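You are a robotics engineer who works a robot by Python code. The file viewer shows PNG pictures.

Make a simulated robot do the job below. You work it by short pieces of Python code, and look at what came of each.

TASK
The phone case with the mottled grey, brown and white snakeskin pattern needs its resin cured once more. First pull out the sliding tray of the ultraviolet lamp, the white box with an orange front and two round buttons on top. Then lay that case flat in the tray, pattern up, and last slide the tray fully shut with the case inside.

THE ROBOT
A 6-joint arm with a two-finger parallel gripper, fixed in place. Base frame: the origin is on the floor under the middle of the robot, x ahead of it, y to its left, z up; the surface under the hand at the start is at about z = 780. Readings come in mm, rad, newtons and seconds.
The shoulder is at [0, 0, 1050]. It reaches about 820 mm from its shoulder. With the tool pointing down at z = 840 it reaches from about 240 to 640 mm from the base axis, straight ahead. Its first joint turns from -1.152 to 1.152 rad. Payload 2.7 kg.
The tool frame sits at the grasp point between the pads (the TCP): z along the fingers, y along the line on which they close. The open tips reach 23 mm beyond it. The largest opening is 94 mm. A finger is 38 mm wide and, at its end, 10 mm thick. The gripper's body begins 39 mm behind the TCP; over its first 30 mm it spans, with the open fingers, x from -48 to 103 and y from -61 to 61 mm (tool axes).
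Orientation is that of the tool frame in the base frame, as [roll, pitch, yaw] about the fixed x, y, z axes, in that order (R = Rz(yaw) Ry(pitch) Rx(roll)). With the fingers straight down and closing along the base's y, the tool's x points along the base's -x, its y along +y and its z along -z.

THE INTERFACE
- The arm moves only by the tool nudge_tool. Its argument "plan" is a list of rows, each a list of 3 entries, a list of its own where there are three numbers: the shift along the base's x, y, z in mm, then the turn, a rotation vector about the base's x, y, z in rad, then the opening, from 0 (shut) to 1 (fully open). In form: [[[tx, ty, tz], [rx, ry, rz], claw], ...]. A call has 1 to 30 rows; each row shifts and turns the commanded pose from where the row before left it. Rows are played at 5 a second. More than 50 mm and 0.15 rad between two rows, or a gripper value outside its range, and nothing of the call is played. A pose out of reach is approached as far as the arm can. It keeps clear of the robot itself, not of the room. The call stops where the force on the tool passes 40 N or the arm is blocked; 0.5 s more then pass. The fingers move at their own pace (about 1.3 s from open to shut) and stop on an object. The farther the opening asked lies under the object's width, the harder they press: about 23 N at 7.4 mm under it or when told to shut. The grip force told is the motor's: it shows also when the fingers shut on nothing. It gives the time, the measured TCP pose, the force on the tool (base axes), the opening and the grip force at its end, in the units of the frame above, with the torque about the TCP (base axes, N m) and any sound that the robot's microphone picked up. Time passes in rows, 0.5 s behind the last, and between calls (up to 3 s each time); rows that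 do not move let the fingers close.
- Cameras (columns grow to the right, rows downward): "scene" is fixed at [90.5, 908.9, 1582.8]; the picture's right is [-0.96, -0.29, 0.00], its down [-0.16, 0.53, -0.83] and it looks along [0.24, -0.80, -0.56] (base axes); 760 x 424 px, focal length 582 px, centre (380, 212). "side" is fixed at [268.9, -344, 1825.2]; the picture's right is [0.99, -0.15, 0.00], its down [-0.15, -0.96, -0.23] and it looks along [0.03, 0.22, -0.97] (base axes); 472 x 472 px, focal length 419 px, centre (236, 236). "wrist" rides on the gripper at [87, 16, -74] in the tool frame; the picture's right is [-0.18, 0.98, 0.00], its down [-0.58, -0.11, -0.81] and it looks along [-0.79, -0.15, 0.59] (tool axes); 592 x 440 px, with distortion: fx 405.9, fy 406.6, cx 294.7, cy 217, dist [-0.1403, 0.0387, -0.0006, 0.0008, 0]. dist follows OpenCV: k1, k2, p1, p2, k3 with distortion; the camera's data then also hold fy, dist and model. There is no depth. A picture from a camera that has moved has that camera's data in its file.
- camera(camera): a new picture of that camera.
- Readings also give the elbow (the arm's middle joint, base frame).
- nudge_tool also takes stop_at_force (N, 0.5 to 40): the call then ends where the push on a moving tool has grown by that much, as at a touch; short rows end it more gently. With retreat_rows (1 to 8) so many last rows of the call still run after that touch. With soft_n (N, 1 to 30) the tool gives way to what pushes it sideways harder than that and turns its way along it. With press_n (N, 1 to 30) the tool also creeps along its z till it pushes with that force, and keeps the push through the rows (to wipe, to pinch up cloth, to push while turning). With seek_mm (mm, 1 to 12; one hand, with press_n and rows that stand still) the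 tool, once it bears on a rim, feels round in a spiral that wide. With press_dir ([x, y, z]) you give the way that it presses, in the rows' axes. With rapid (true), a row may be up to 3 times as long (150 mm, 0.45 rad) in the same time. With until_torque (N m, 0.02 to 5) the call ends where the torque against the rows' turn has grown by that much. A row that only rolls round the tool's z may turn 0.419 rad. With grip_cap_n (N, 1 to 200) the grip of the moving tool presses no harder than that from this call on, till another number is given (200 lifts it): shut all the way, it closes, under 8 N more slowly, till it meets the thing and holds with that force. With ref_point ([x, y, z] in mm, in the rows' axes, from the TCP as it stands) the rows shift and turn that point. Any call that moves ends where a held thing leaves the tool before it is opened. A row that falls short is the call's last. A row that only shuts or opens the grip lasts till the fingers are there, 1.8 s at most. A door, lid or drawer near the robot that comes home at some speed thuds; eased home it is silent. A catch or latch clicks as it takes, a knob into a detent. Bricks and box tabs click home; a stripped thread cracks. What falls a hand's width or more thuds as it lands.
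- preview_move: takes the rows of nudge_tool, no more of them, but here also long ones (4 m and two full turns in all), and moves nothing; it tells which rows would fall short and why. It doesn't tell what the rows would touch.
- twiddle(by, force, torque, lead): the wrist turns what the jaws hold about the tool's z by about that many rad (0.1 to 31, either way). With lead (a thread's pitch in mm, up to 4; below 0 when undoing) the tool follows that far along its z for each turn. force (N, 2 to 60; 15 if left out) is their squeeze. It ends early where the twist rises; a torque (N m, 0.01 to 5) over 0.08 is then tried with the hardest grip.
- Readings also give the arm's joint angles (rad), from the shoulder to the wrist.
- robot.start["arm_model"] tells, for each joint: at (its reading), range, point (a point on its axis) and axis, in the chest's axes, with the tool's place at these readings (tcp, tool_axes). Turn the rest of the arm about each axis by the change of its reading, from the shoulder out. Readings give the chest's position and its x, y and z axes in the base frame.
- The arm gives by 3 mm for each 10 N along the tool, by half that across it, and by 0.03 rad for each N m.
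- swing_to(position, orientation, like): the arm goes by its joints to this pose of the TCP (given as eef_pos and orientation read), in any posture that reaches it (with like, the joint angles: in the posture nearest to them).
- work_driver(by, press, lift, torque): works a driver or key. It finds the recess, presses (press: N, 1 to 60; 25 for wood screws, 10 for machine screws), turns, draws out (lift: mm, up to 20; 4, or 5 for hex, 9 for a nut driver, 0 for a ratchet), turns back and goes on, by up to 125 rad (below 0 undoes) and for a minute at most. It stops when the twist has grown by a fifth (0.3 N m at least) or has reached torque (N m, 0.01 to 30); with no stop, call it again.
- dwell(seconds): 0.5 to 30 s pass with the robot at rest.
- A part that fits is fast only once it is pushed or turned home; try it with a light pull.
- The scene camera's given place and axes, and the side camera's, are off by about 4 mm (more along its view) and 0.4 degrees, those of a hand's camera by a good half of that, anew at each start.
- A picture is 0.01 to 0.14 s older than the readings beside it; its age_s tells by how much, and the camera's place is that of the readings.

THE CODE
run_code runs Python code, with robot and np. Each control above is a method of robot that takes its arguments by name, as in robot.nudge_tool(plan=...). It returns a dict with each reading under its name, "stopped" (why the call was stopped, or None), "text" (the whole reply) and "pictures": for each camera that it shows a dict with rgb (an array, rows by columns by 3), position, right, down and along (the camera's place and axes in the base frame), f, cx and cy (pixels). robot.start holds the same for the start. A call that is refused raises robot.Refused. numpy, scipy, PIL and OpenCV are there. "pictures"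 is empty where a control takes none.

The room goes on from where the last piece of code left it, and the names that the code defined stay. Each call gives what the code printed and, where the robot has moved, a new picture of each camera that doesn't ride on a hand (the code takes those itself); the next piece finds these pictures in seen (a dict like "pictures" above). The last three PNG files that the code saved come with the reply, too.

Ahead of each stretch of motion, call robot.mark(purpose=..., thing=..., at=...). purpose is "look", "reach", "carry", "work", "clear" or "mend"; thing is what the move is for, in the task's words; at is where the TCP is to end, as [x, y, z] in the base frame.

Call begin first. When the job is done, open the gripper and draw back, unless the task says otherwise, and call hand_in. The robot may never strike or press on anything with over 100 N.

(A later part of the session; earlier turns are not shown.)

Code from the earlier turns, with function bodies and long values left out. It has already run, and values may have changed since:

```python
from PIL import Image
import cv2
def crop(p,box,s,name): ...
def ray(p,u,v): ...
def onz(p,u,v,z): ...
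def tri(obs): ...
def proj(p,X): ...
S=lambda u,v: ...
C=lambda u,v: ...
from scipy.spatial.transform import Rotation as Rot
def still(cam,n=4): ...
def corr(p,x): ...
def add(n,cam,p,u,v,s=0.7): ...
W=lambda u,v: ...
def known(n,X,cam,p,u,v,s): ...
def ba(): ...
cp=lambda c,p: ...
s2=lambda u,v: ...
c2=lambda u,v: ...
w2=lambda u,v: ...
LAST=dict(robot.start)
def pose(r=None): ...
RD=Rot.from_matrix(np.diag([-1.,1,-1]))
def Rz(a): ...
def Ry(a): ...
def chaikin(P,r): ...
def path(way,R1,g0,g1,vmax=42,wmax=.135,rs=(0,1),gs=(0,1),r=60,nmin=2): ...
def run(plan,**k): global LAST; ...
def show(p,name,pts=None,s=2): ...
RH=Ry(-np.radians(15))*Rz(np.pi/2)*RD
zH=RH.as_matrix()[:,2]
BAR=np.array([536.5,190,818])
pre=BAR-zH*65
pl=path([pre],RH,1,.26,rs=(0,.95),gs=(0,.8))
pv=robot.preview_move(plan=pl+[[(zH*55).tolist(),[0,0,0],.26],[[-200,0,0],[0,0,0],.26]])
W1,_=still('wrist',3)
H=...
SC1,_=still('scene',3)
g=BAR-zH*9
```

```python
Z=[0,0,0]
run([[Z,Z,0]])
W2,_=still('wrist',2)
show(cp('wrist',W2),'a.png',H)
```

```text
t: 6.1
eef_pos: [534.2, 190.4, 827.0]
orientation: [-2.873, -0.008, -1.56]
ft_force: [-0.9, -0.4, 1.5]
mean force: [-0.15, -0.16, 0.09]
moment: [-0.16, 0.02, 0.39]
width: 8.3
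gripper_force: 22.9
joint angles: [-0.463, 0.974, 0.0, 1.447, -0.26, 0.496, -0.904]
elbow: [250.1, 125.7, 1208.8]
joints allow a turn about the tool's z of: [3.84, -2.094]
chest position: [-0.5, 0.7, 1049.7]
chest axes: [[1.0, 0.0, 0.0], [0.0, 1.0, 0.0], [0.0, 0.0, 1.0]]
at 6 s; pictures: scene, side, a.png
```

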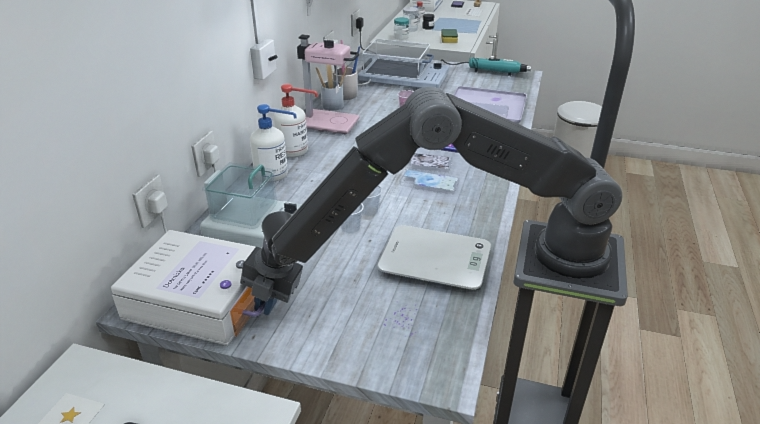

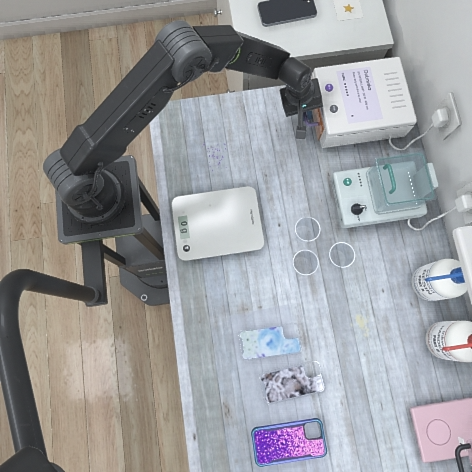

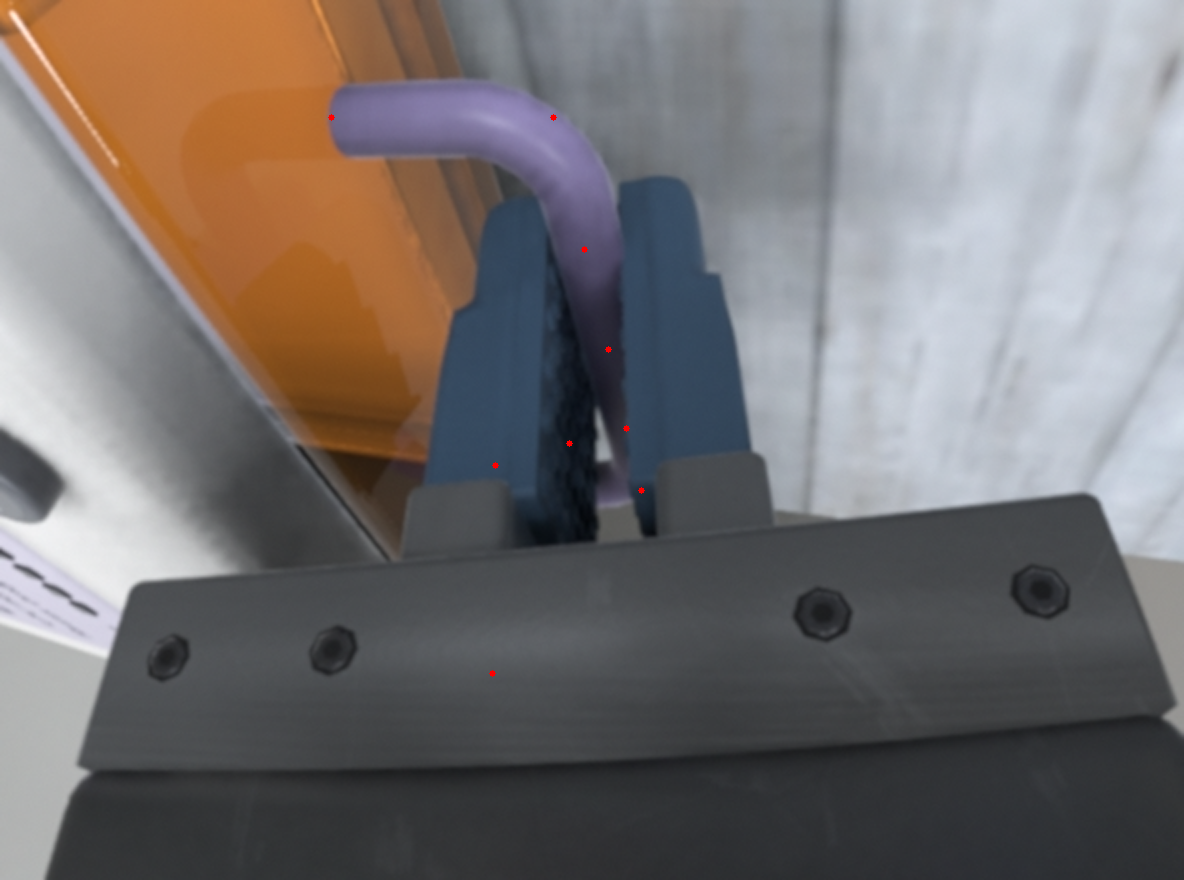

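```python
robot.mark(purpose='work',thing='sliding tray of the ultraviolet lamp (pull out)',at=[360,190,827])
run([[[-5,0,0],Z,0]]*30,stop_at_force=9,soft_n=4)
W3,_=still('wrist',2)
show(cp('wrist',W3),'a.png')
```

```text
t: 12.5
eef_pos: [385.2, 190.1, 826.6]
orientation: [-2.872, -0.01, -1.562]
ft_force: [1.3, 1.4, 0.1]
moment: [-0.17, -0.07, 0.34]
width: 8.2
gripper_force: 22.8
joint angles: [-0.567, 0.695, 0.0, 2.152, -1.143, 0.164, 0.106]
elbow: [187.8, 124.2, 1277.9]
joints allow a turn about the tool's z of: [2.967, -3.142]
chest position: [-0.5, 0.7, 1049.7]
chest axes: [[1.0, 0.0, 0.0], [0.0, 1.0, 0.0], [0.0, 0.0, 1.0]]
at 13 s; pictures: scene, side, a.png
```

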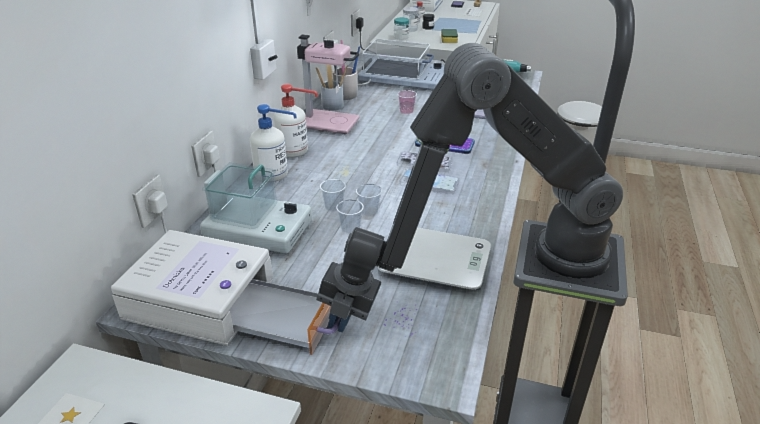

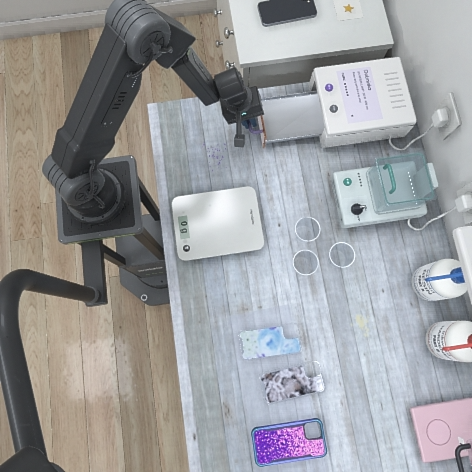

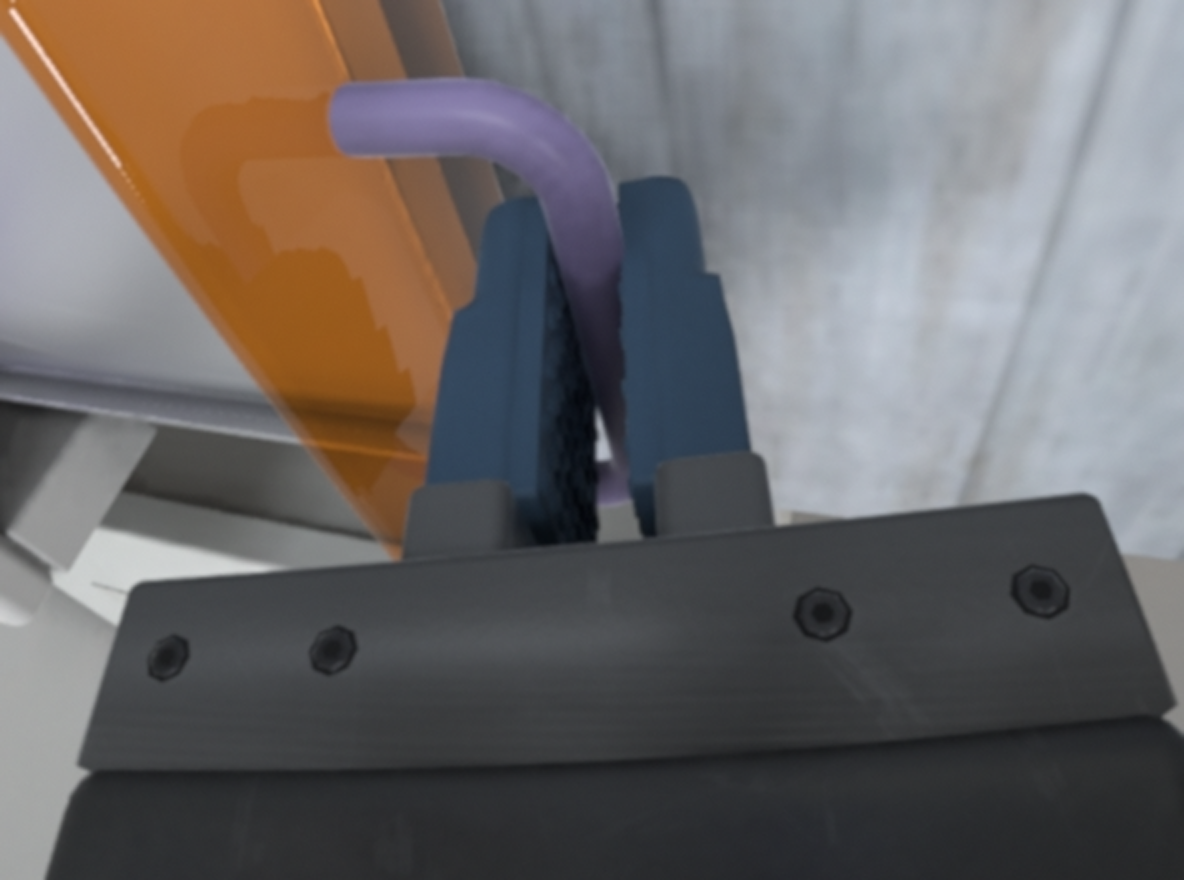

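```python
run([[[-3,0,0],Z,0]]*15,stop_at_force=4,soft_n=4)
a,_=still('side',3);b,_=still('scene',3)
crop(a,(220,50,360,160),8,'a.png');crop(b,(200,240,400,380),6,'b.png')
```

```text
t: 15.9
eef_pos: [338.8, 190.0, 827.2]
orientation: [-2.872, -0.01, -1.562]
ft_force: [1.1, 2.8, 0.8]
moment: [-0.13, -0.08, 0.35]
width: 8.2
gripper_force: 22.7
joint angles: [-0.553, 0.634, 0.0, 2.307, -1.765, 0.148, 0.721]
elbow: [182.0, 110.8, 1292.0]
joints allow a turn about the tool's z of: [2.269, -3.665]
chest position: [-0.5, 0.8, 1049.7]
chest axes: [[1.0, 0.0, 0.0], [0.0, 1.0, -0.0001], [0.0, 0.0001, 1.0]]
at 16 s; pictures: scene, side, a.png, b.png
```

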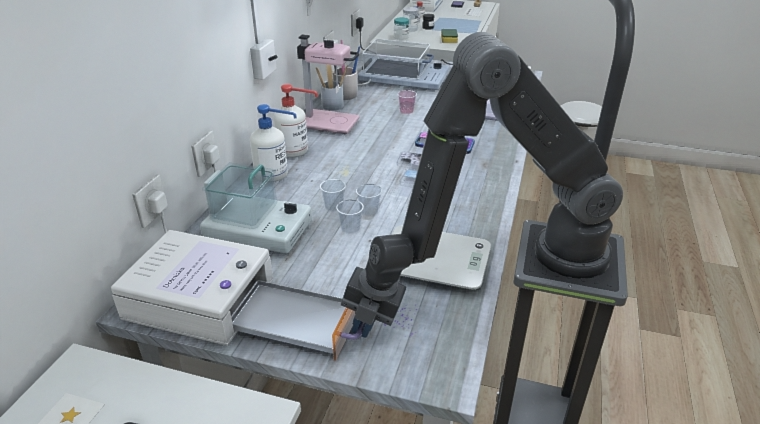

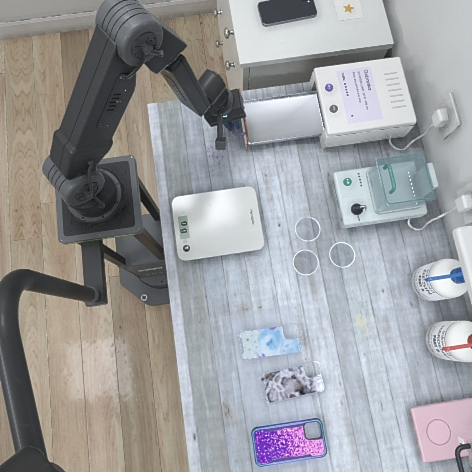

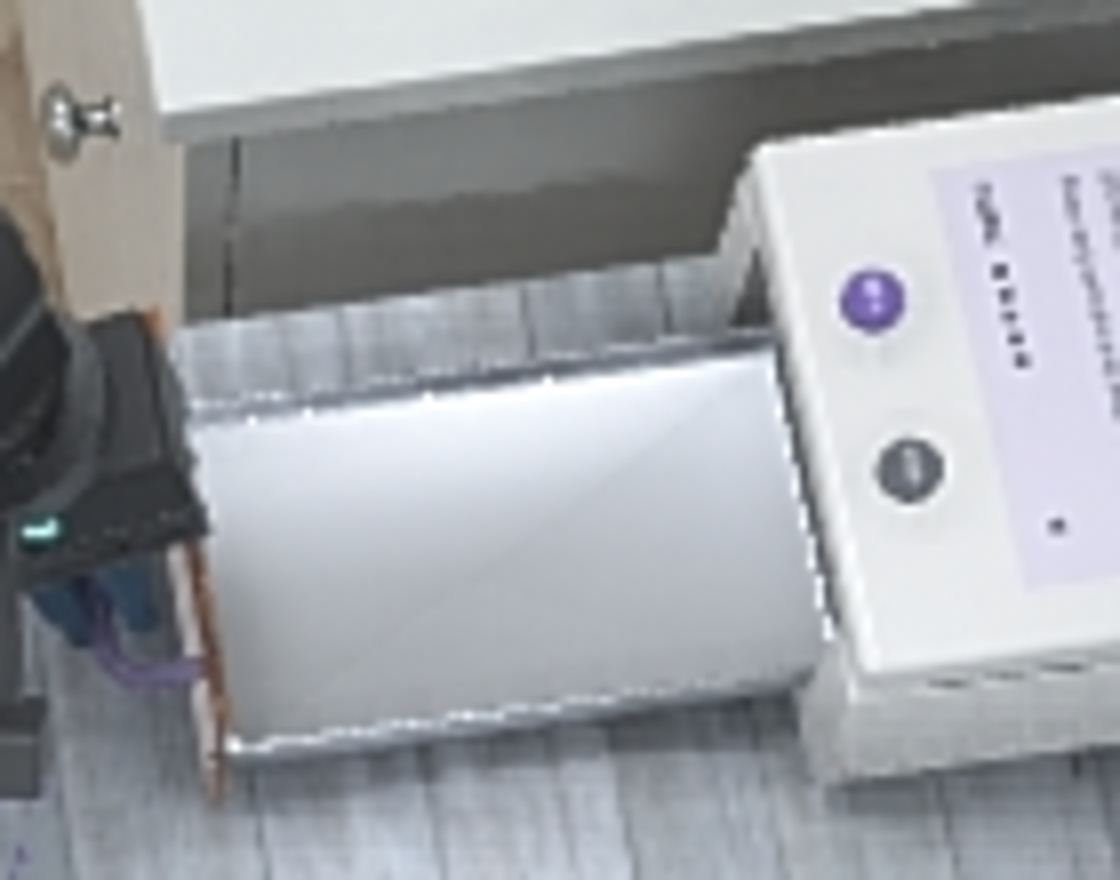

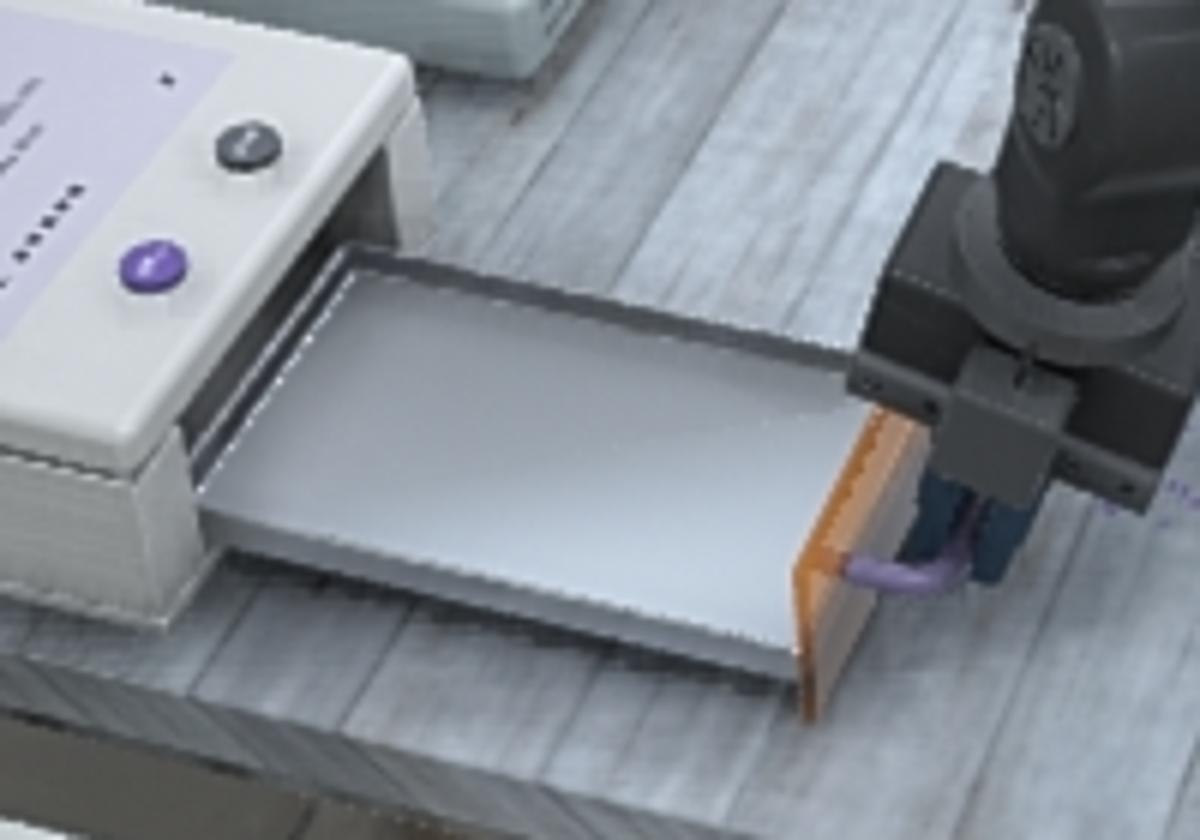

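```python
sd,sc=cp('side',a),cp('scene',b)
s3=lambda u,v:(sd,220+u/8,50+v/8);c3=lambda u,v:(sc,200+u/6,240+v/6)
print('floor back R',tri([s3(835,660),c3(357,270)]))
def onplane(p,u,v,k,val):
    o,d=ray(p,u,v);return o+d*(val-o[k])/d[k]
for z in [792,796,800,804,808]:
    print(z,'scene floorR',onz(*c3(600,322),z),'rimR',onz(*c3(600,296),z),'rimL',onz(*c3(500,572),z),'| side floorL',onz(*s3(500,390),z),'rimL',onz(*s3(500,366),z),'rimR',onz(*s3(500,712),z))
print(onz(*c3(280,380),796),onz(*s3(800,500),796))
crop(a,(250,345,340,415),12,'a.png')
crop(SC1,(390,125,490,200),11,'b.png')
```

```text
floor back R (array([583.292, 133.715, 797.944]), [np.float64(0.23479437875536374), np.float64(0.23479437875543768)])
792 scene floorR [497.967 127.799 792.   ] rimR [503.081 116.    792.   ] rimL [482.298 240.138 792.   ] | side floorL [491.717 252.065 792.   ] rimL [493.301 261.047 792.   ] rimR [470.99  134.577 792.   ]
796 scene floorR [495.913 131.759 796.   ] rimR [501.001 120.019 796.   ] rimL [480.324 243.527 796.   ] | side floorL [490.859 249.756 796.   ] rimL [492.438 258.703 796.   ] rimR [470.213 132.723 796.   ]
800 scene floorR [493.859 135.719 800.   ] rimR [498.921 124.039 800.   ] rimL [478.349 246.917 800.   ] | side floorL [490.002 247.447 800.   ] rimL [491.574 256.359 800.   ] rimR [469.436 130.869 800.   ]
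804 scene floorR [491.805 139.678 804.   ] rimR [496.841 128.059 804.   ] rimL [476.375 250.306 804.   ] | side floorL [489.144 245.138 804.   ] rimL [490.711 254.015 804.   ] rimR [468.659 129.015 804.   ]
808 scene floorR [489.75  143.638 808.   ] rimR [494.761 132.078 808.   ] rimL [474.4   253.696 808.   ] | side floorL [488.287 242.828 808.   ] rimL [489.847 251.671 808.   ] rimR [467.881 127.161 808.   ]
[583.833 187.327 796.   ] [583.945 194.177 796.   ]
at 16 s; pictures: a.png, b.png
```

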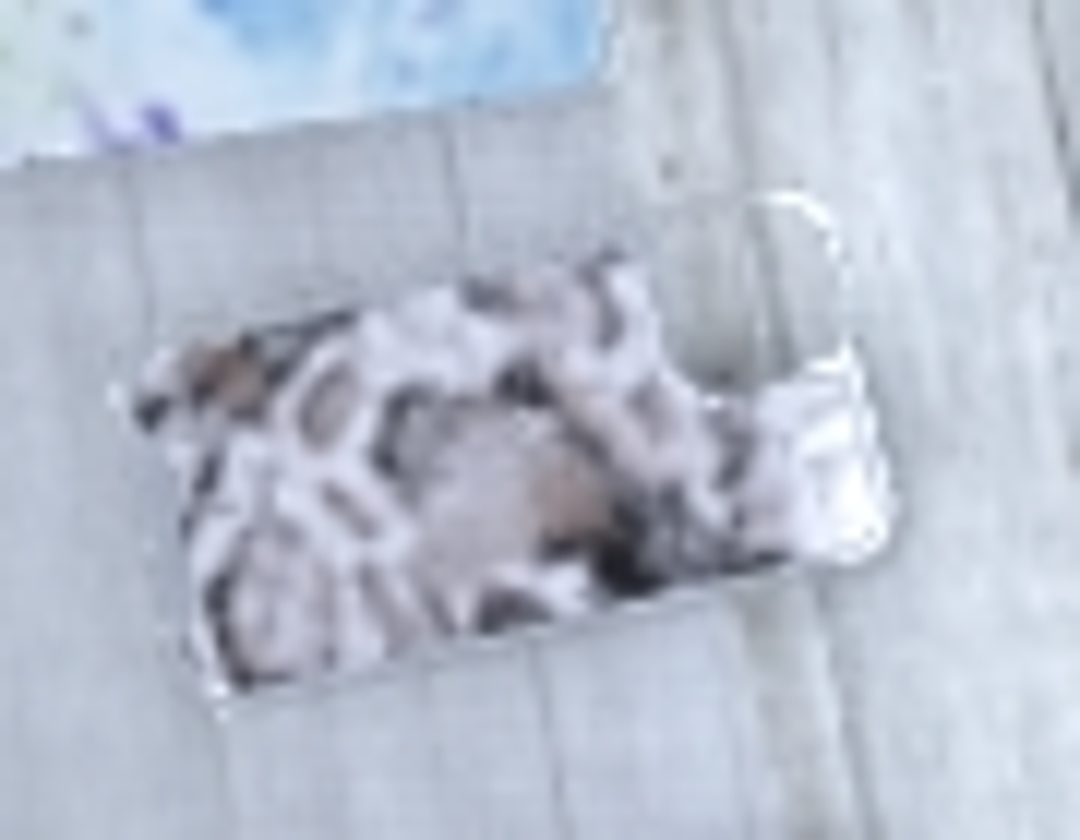

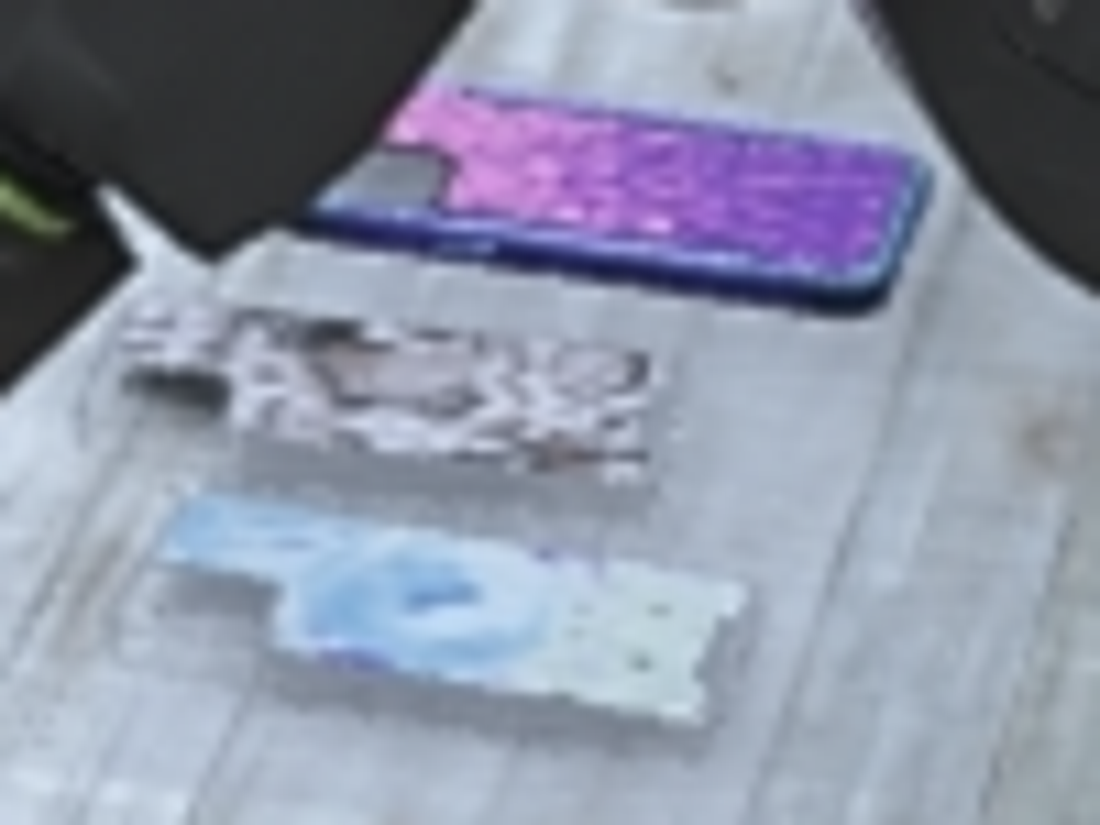

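```python
s4=lambda u,v:(sd,250+u/12,345+v/12);c4=lambda u,v:(cp('scene',SC1),390+u/11,125+v/11)
print(tri([s4(628,565),c4(335,332)]),tri([s4(222,375),c4(565,455)]),tri([s4(152,410),c4(632,457)]))
for n,(u,v) in dict(t1=(190,345),t2=(610,255),t3=(780,192),b1=(240,695),b2=(780,568),l1=(115,395),l2=(220,712),r1=(835,240),r2=(900,500),blue1=(40,160),blue2=(580,88)).items():
    print(n,onz(*s4(u,v),790))
print('purple',onz(sd,220+280/7,310+815/7,790),onz(sd,220+670/7,310+757/7,790))
```

```text
(array([ 405.667, -502.231,  788.099]), [np.float64(0.5149131253479928), np.float64(0.5149131253480767)]) (array([ 334.592, -455.271,  789.521]), [np.float64(0.8612594225479796), np.float64(0.8612594225480896)]) (array([ 319.343, -459.8  ,  789.097]), [np.float64(0.22557201968321514), np.float64(0.22557201968325388)])
t1 [ 328.433 -448.873  790.   ]
t2 [ 413.061 -444.558  790.   ]
t3 [ 448.472 -437.854  790.   ]
b1 [ 327.343 -514.008  790.   ]
b2 [ 435.064 -506.833  790.   ]
l1 [ 312.369 -455.891  790.   ]
l2 [ 323.005 -516.474  790.   ]
r1 [ 457.465 -448.404  790.   ]
r2 [ 460.608 -498.022  790.   ]
blue1 [ 304.854 -410.006  790.   ]
blue2 [ 412.996 -412.45   790.   ]
purple [ 296.193 -560.553  790.   ] [ 425.962 -562.278  790.   ]
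at 16 s; pictures: none, as the robot has not moved
```

```python
RC=Rz(np.radians(3.5))*RD
p0,_=pose()
pl=path([p0-zH*105,[386,-477,925],[386,-477,845]],RC,.26,.93,rs=(0.07,.85),gs=(.15,.7),r=55,vmax=45)
pv=robot.preview_move(plan=pl+[[[0,0,-42],Z,.93]]);print(len(pl),pv['text'])
if 'every row is in reach' in pv['text']:
    robot.mark(purpose='clear',thing='handle of the sliding tray',at=p0.tolist())
    run([[Z,Z,.26]])
    robot.mark(purpose='reach',thing='phone case with the snakeskin pattern',at=[386,-477,804])
    run(path([p0-zH*105,[386,-477,925],[386,-477,845]],RC,.26,.93,rs=(0.07,.85),gs=(.15,.7),r=55,vmax=45))
    W4,_=still('wrist',3)
    def rect(c,yaw,l,w,z,n=6):
        R=Rz(yaw).as_matrix();return [np.array([c[0],c[1],z])+R@[x,y,0] for x in np.linspace(-l/2,l/2,n) for y in (-w/2,w/2)]
    show(cp('wrist',W4),'a.png',rect([386.5,-477],np.radians(3.5),147,72,789,7))
```

```text
22 every row is in reach
t: 16.7
eef_pos: [339.5, 190.7, 826.7]
orientation: [-2.873, -0.003, -1.567]
ft_force: [-0.2, 0.3, 0.0]
mean force: [0.02, 1.71, 0.13]
moment: [0.01, -0.03, 0.03]
width: 24.5
gripper_force: 0.0
joint angles: [-0.545, 0.634, 0.0, 2.309, -1.789, 0.141, 0.747]
elbow: [183.0, 112.9, 1289.5]
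joints allow a turn about the tool's z of: [2.269, -3.665]
chest position: [-0.5, 0.7, 1049.7]
chest axes: [[1.0, 0.0, 0.0], [0.0, 1.0, 0.0], [0.0, 0.0, 1.0]]
t: 21.6
eef_pos: [385.7, -477.4, 846.3]
orientation: [3.141, -0.004, -3.084]
ft_force: [-0.3, 0.3, 0.7]
moment: [0.01, -0.01, 0.02]
width: 87.8
gripper_force: 0.0
joint angles: [0.813, 1.234, 0.0, 0.78, 0.0, 1.133, -0.871]
elbow: [214.2, -226.6, 1129.0]
joints allow a turn about the tool's z of: [3.84, -2.094]
chest position: [-0.5, 0.7, 1049.7]
chest axes: [[1.0, 0.0, 0.0], [0.0, 1.0, 0.0], [0.0, 0.0, 1.0]]
at 22 s; pictures: scene, side, a.png
```

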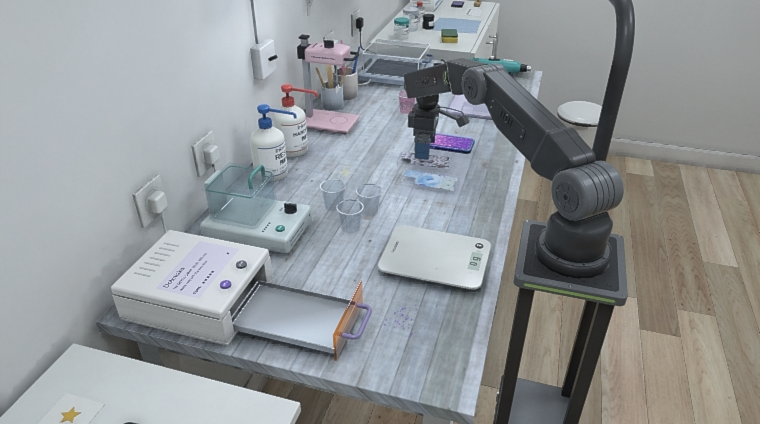

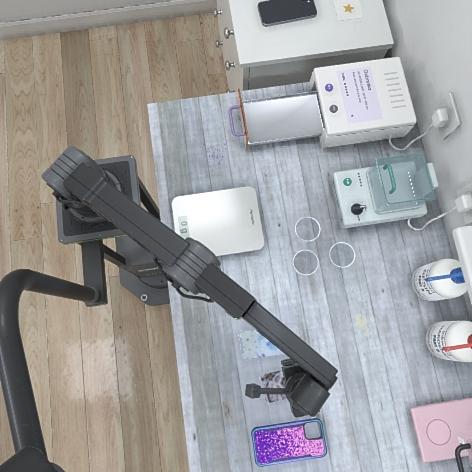

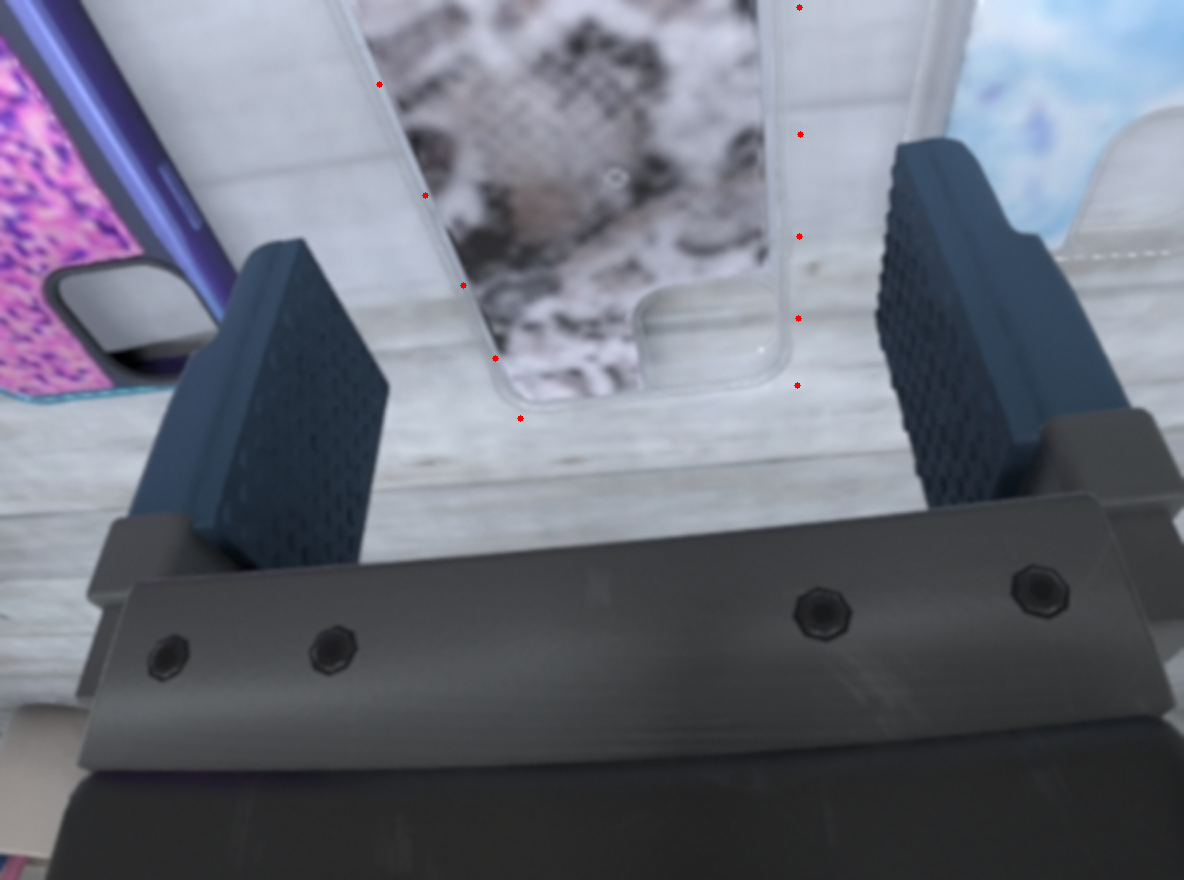

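```python
def rectify(p,x0,x1,y0,y1,z,s,name):
    xs=np.arange(x0,x1,1/s);ys=np.arange(y1,y0,-1/s)
    X,Y=np.meshgrid(xs,ys);uv=proj(p,np.stack([X.ravel(),Y.ravel(),np.full(X.size,z)],1)).reshape(*X.shape,2).astype(np.float32)-.5
    im=cv2.remap(p['rgb'],uv[...,0],uv[...,1],cv2.INTER_CUBIC)
    for x in range(int(np.ceil(x0/10)*10),x1,10):
        cv2.line(im,(int((x-x0)*s),0),(int((x-x0)*s),10),(255,0,0));cv2.putText(im,str(x),(int((x-x0)*s)-12,24),0,.4,(255,0,0))
    for y in range(int(np.ceil(y0/10)*10),y1,10):
        cv2.line(im,(0,int((y1-y)*s)),(10,int((y1-y)*s)),(255,0,0));cv2.putText(im,str(y),(12,int((y1-y)*s)+4),0,.4,(255,0,0))
    Image.fromarray(im).save(name)
w=cp('wrist',W4)
rectify(w,340,480,-540,-400,789,6,'a.png')
for n,(u,v) in dict(pL1=(356,3),pL2=(497,352),pR1=(757,3),pR2=(769,255),oL1=(338,3),oL2=(492,370),oR1=(776,3),oR2=(789,330),end=(640,400),blue=(975,5),blue2=(945,5)).items(): print(n,onz(w,u/2,v/2,789))
print('speck',tri([(w,812/2,268/2),s4(670,165)]),onz(w,812/2,268/2,779.5),onz(*s4(670,165),779.5))
print('dark',tri([(w,480/2,243/2),s4(628,565),c4(335,332)]))
```

```text
pL1 [ 349.465 -513.608  789.   ]
pL2 [ 435.416 -508.97   789.   ]
pR1 [ 358.379 -449.538  789.   ]
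pR2 [ 413.134 -445.771  789.   ]
oL1 [ 348.954 -516.513  789.   ]
oL2 [ 441.672 -511.619  789.   ]
oR1 [ 358.693 -446.465  789.   ]
oR2 [ 436.868 -440.116  789.   ]
end [ 458.306 -476.665  789.   ]
blue [ 361.841 -413.502  789.   ]
blue2 [ 361.468 -418.568  789.   ]
speck (array([ 430.669, -431.818,  774.924]), [np.float64(1.0946994619720871), np.float64(1.0946994619720312)]) [ 426.901 -433.938  779.5  ] [ 429.527 -430.429  779.5  ]
dark (array([ 405.585, -504.394,  786.216]), [np.float64(1.9441478759079562), np.float64(2.116047818494204), np.float64(0.5833851296304599)])
at 22 s; pictures: a.png
```

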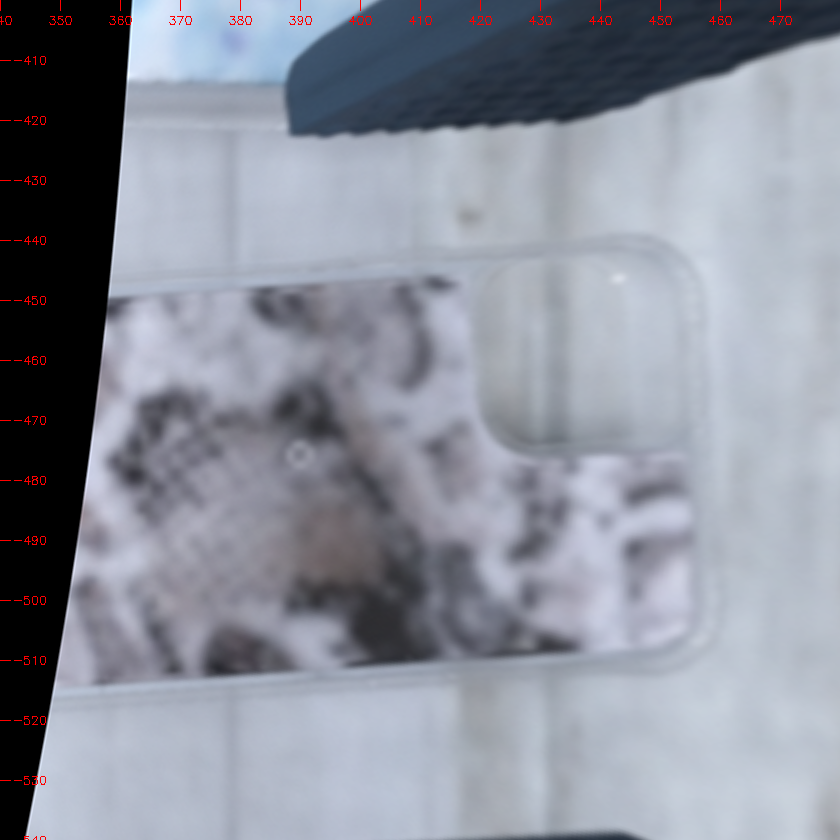

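```python
run(path([[385,-479.5,803.8]],RC,.93,.89,vmax=12),stop_at_force=4)
if LAST['stopped'] is None:
    run([[Z,Z,0]],grip_cap_n=15)
W5,_=still('wrist',2);show(cp('wrist',W5),'a.png',rect([385,-479.7],np.radians(3.5),146,70,789,7))
```

```text
t: 23.8
eef_pos: [384.2, -479.4, 803.7]
orientation: [3.137, 0.006, -3.084]
ft_force: [-1.3, 0.0, 1.2]
moment: [-0.03, 0.02, 0.01]
width: 84.8
gripper_force: 0.1
joint angles: [0.817, 1.321, 0.0, 0.737, 0.009, 1.084, -0.88]
elbow: [216.2, -230.9, 1103.8]
joints allow a turn about the tool's z of: [3.84, -2.094]
chest position: [-0.5, 0.7, 1049.7]
chest axes: [[1.0, 0.0, 0.0], [0.0, 1.0, 0.0], [0.0, 0.0, 1.0]]
t: 25.0
eef_pos: [385.5, -480.4, 804.1]
orientation: [3.139, 0.006, -3.084]
ft_force: [0.4, -0.9, -0.1]
mean force: [-0.01, -0.04, 0.44]
moment: [-0.01, -0.03, 0.01]
width: 75.2
gripper_force: 13.2
joint angles: [0.817, 1.323, 0.0, 0.733, 0.007, 1.084, -0.878]
elbow: [216.2, -230.9, 1103.8]
joints allow a turn about the tool's z of: [3.84, -2.094]
chest position: [-0.5, 0.7, 1049.7]
chest axes: [[1.0, 0.0, 0.0], [0.0, 1.0, 0.0], [0.0, 0.0, 1.0]]
at 25 s; pictures: scene, side, a.png
```

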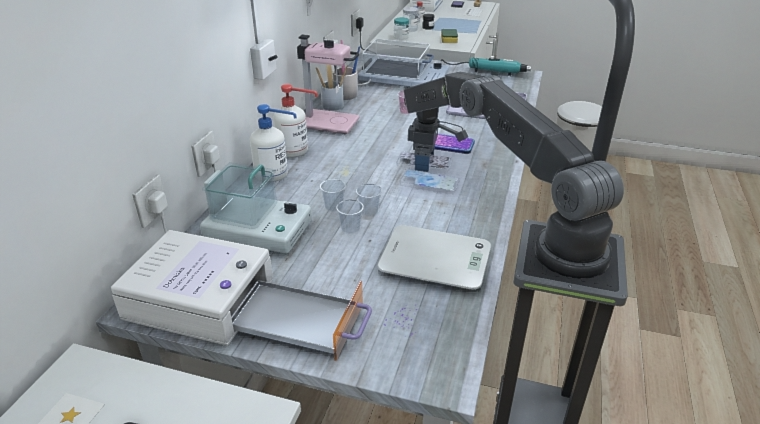

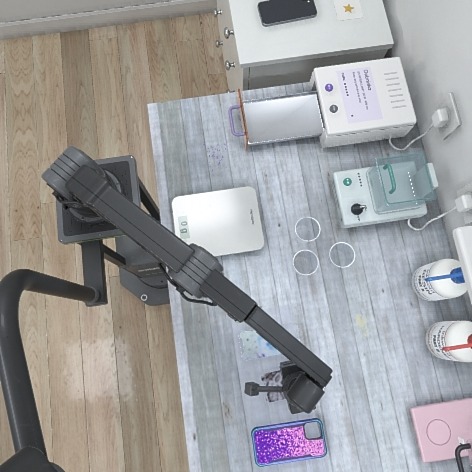

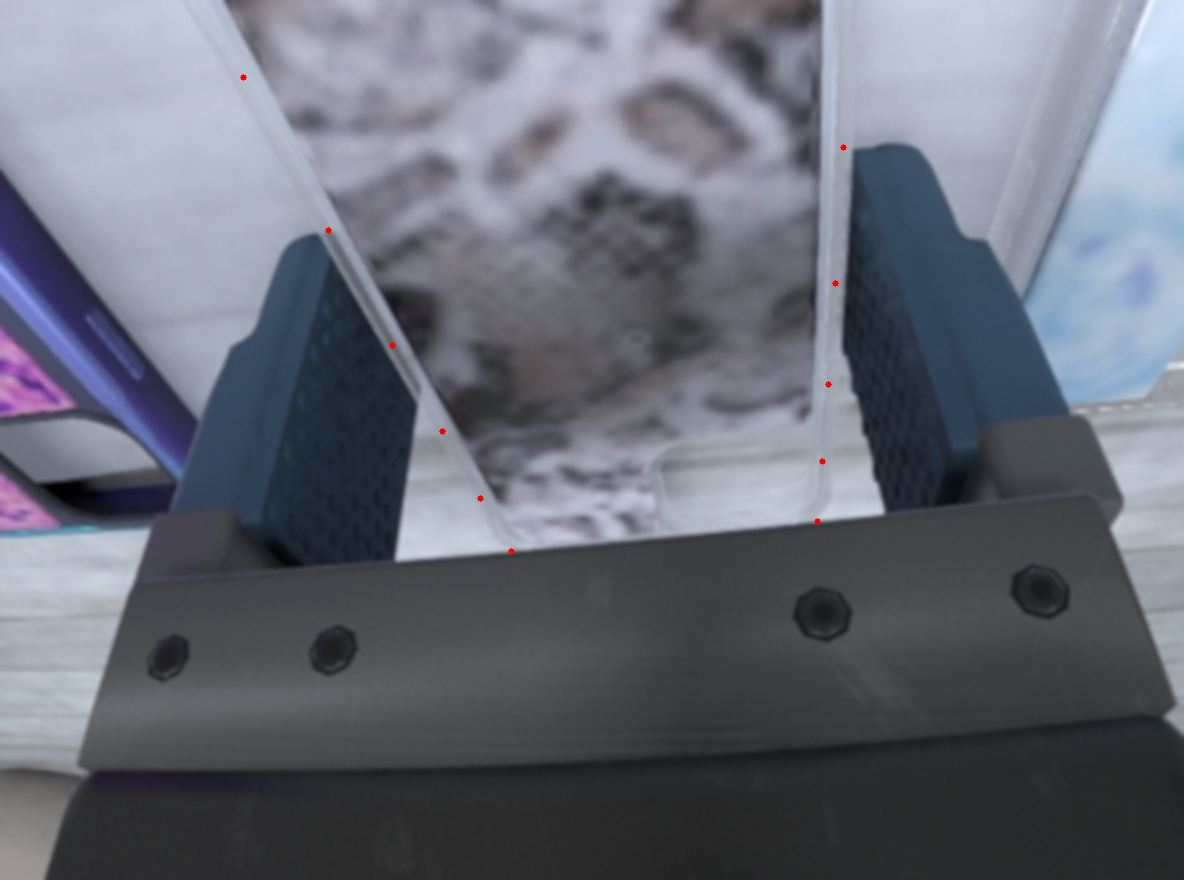

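```python
cups=[tri([(sd,307.6,229),(sc,350,207.5)]),tri([(sd,306,262.3),(sc,368.5,191)]),tri([(sd,342,255),(sc,333,186)])]
print(cups)
zc=max(c[0][2] for c in cups)+24+50
print(zc)
pl=path([[385.5,-480,zc+5],[410,-100,zc+5],[475,190.5,zc+5],[475,190.5,850]],RD,0,0,rs=(.1,.7),r=60,vmax=42)
pv=robot.preview_move(plan=pl);print(len(pl),pv['text'])
if 'every row is in reach' in pv['text'] and 900<zc<980:
    robot.mark(purpose='carry',thing='phone case with the snakeskin pattern',at=[475,190.5,822])
    run(pl)
    W6,_=still('wrist',2);show(cp('wrist',W6),'a.png',rect([480,190.5],0,206,117,797,9))
    a,_=still('side',3);b,_=still('scene',3)
    crop(a,(220,50,360,160),8,'b.png');crop(b,(200,240,400,380),6,'c.png')
```

```text
[(array([ 481.483, -128.498,  836.701]), [np.float64(0.04023610478435628), np.float64(0.040236104784510285)]), (array([ 462.641, -208.274,  836.432]), [np.float64(0.2224688259790963), np.float64(0.2224688259790779)]), (array([ 551.183, -203.779,  837.077]), [np.float64(0.336781187224841), np.float64(0.33678118722485884)])]
911.0774304616166
23 every row is in reach
t: 30.0
eef_pos: [475.1, 191.7, 850.5]
orientation: [3.138, -0.006, -3.136]
ft_force: [-0.1, -0.4, -0.1]
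moment: [0.07, -0.02, 0.03]
width: 75.2
gripper_force: 13.3
joint angles: [-0.476, 0.885, 0.0, 1.48, 0.007, 0.78, 0.466]
elbow: [235.9, 122.5, 1231.0]
joints allow a turn about the tool's z of: [2.443, -3.491]
chest position: [-0.5, 0.7, 1049.7]
chest axes: [[1.0, 0.0, 0.0], [0.0, 1.0, 0.0], [0.0, 0.0, 1.0]]
at 30 s; pictures: scene, side, a.png, b.png, c.png
```

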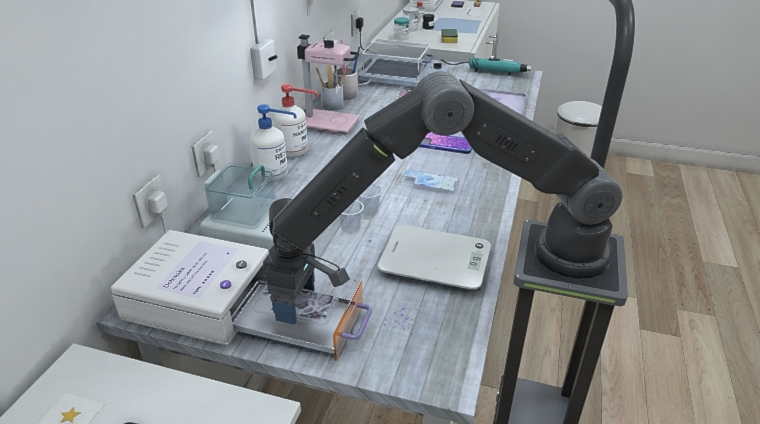

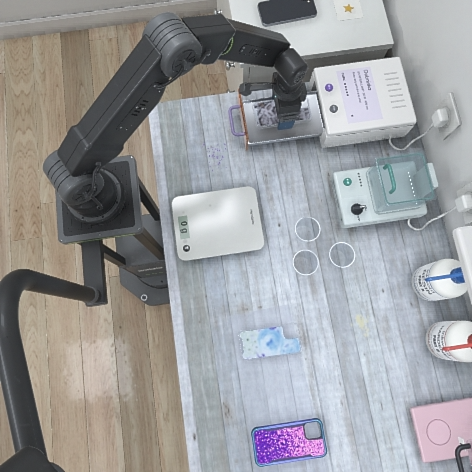

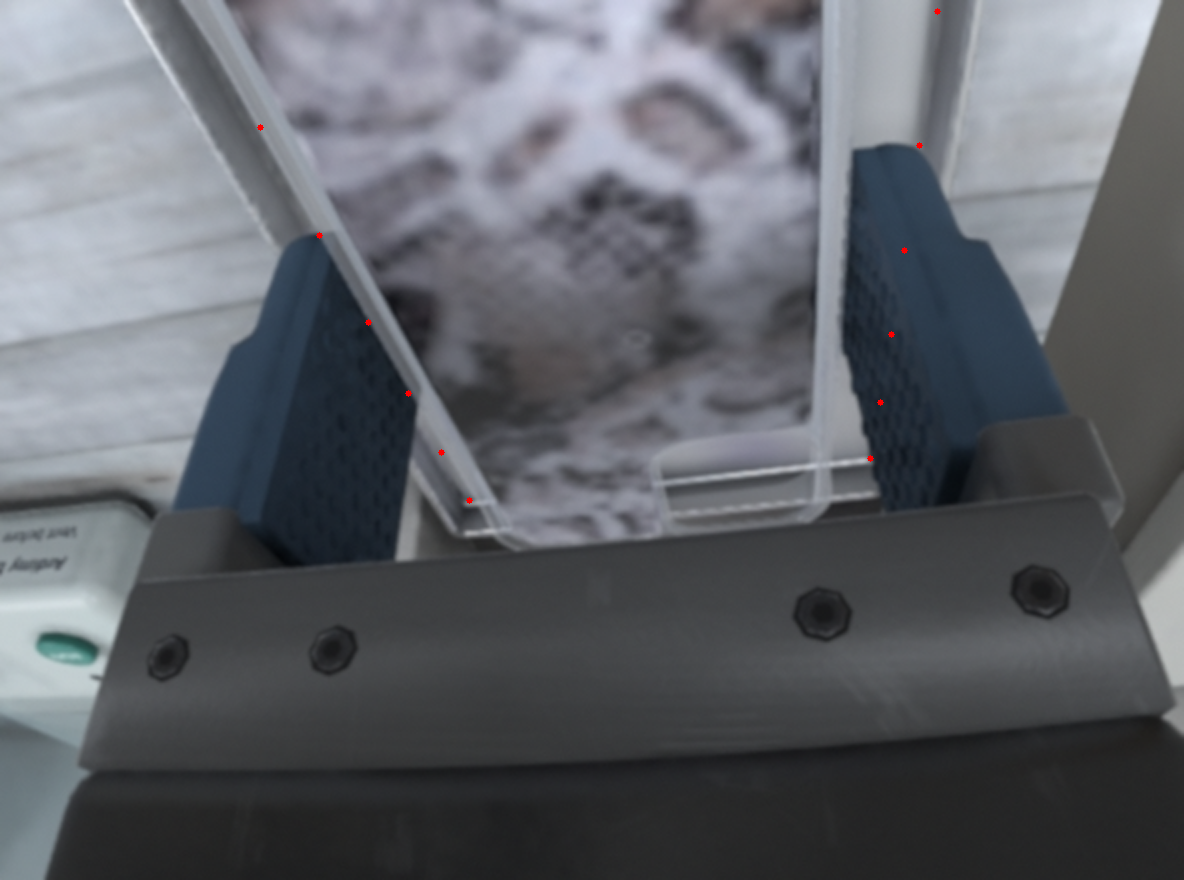

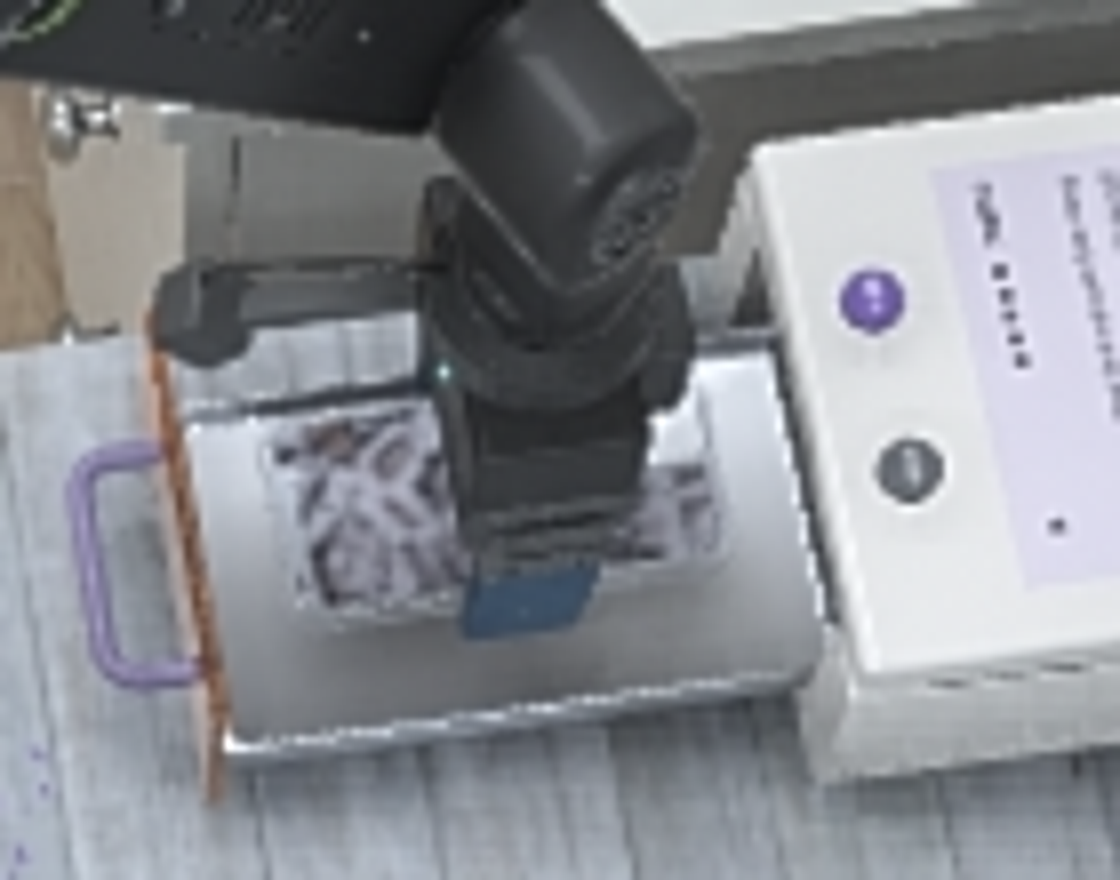

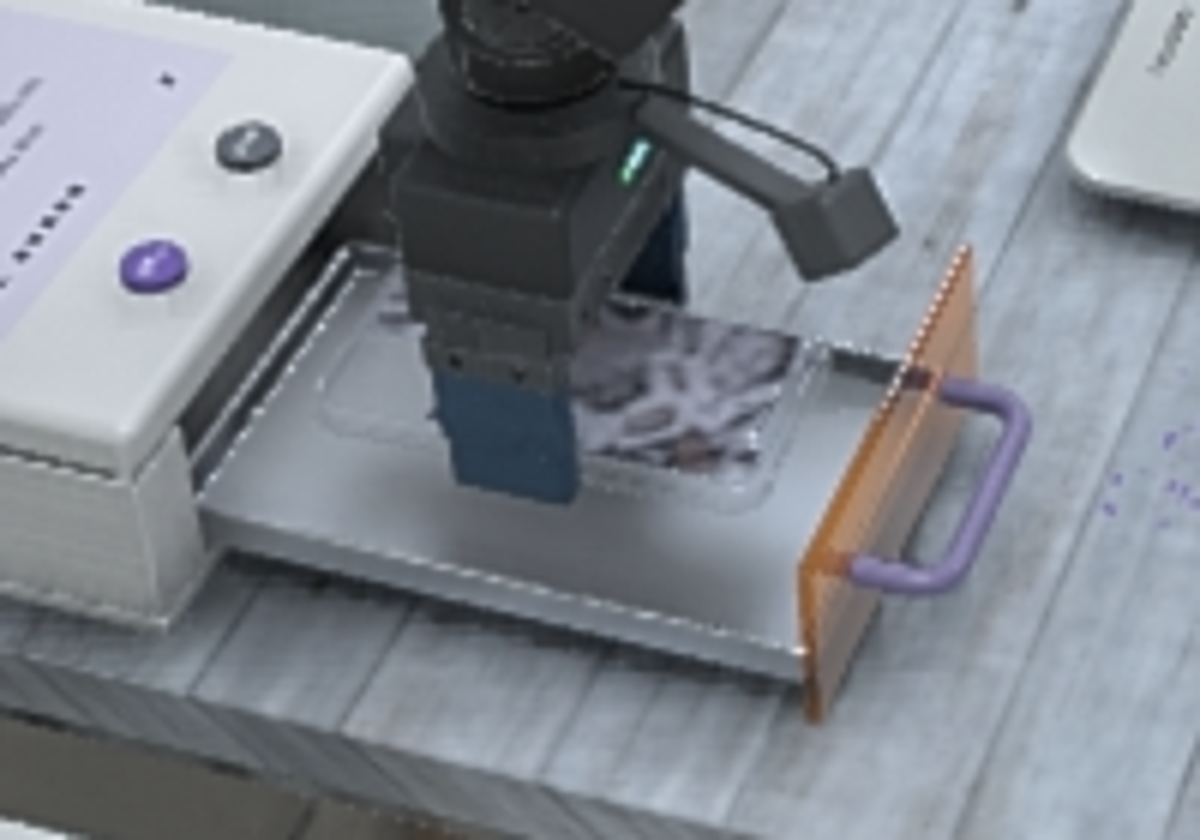

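```python
run([[[0,-.25,-4.8],Z,0]]*5+[[[0,0,-1.5],Z,0]]*8,stop_at_force=3)
W7,_=still('wrist',2);show(cp('wrist',W7),'a.png',rect([480,190.5],0,206,117,797,9))
b,_=still('scene',3);crop(b,(200,240,400,380),6,'c.png')
```

```text
t: 32.8
eef_pos: [477.0, 192.0, 821.0]
orientation: [3.136, 0.001, -3.135]
ft_force: [0.2, 0.5, 0.5]
moment: [0.02, 0.07, 0.03]
width: 75.2
gripper_force: 13.5
joint angles: [-0.475, 0.948, 0.0, 1.468, 0.007, 0.723, 0.464]
elbow: [246.3, 123.7, 1214.8]
joints allow a turn about the tool's z of: [2.443, -3.491]
chest position: [-0.5, 0.7, 1049.7]
chest axes: [[1.0, 0.0, 0.0], [0.0, 1.0, 0.0], [0.0, 0.0, 1.0]]
stopped in row 11: the force on the tool changed by as much as was asked; the commanded pose now lies on the row's line, as far along as the tool got
at 33 s; pictures: scene, side, a.png, c.png
```

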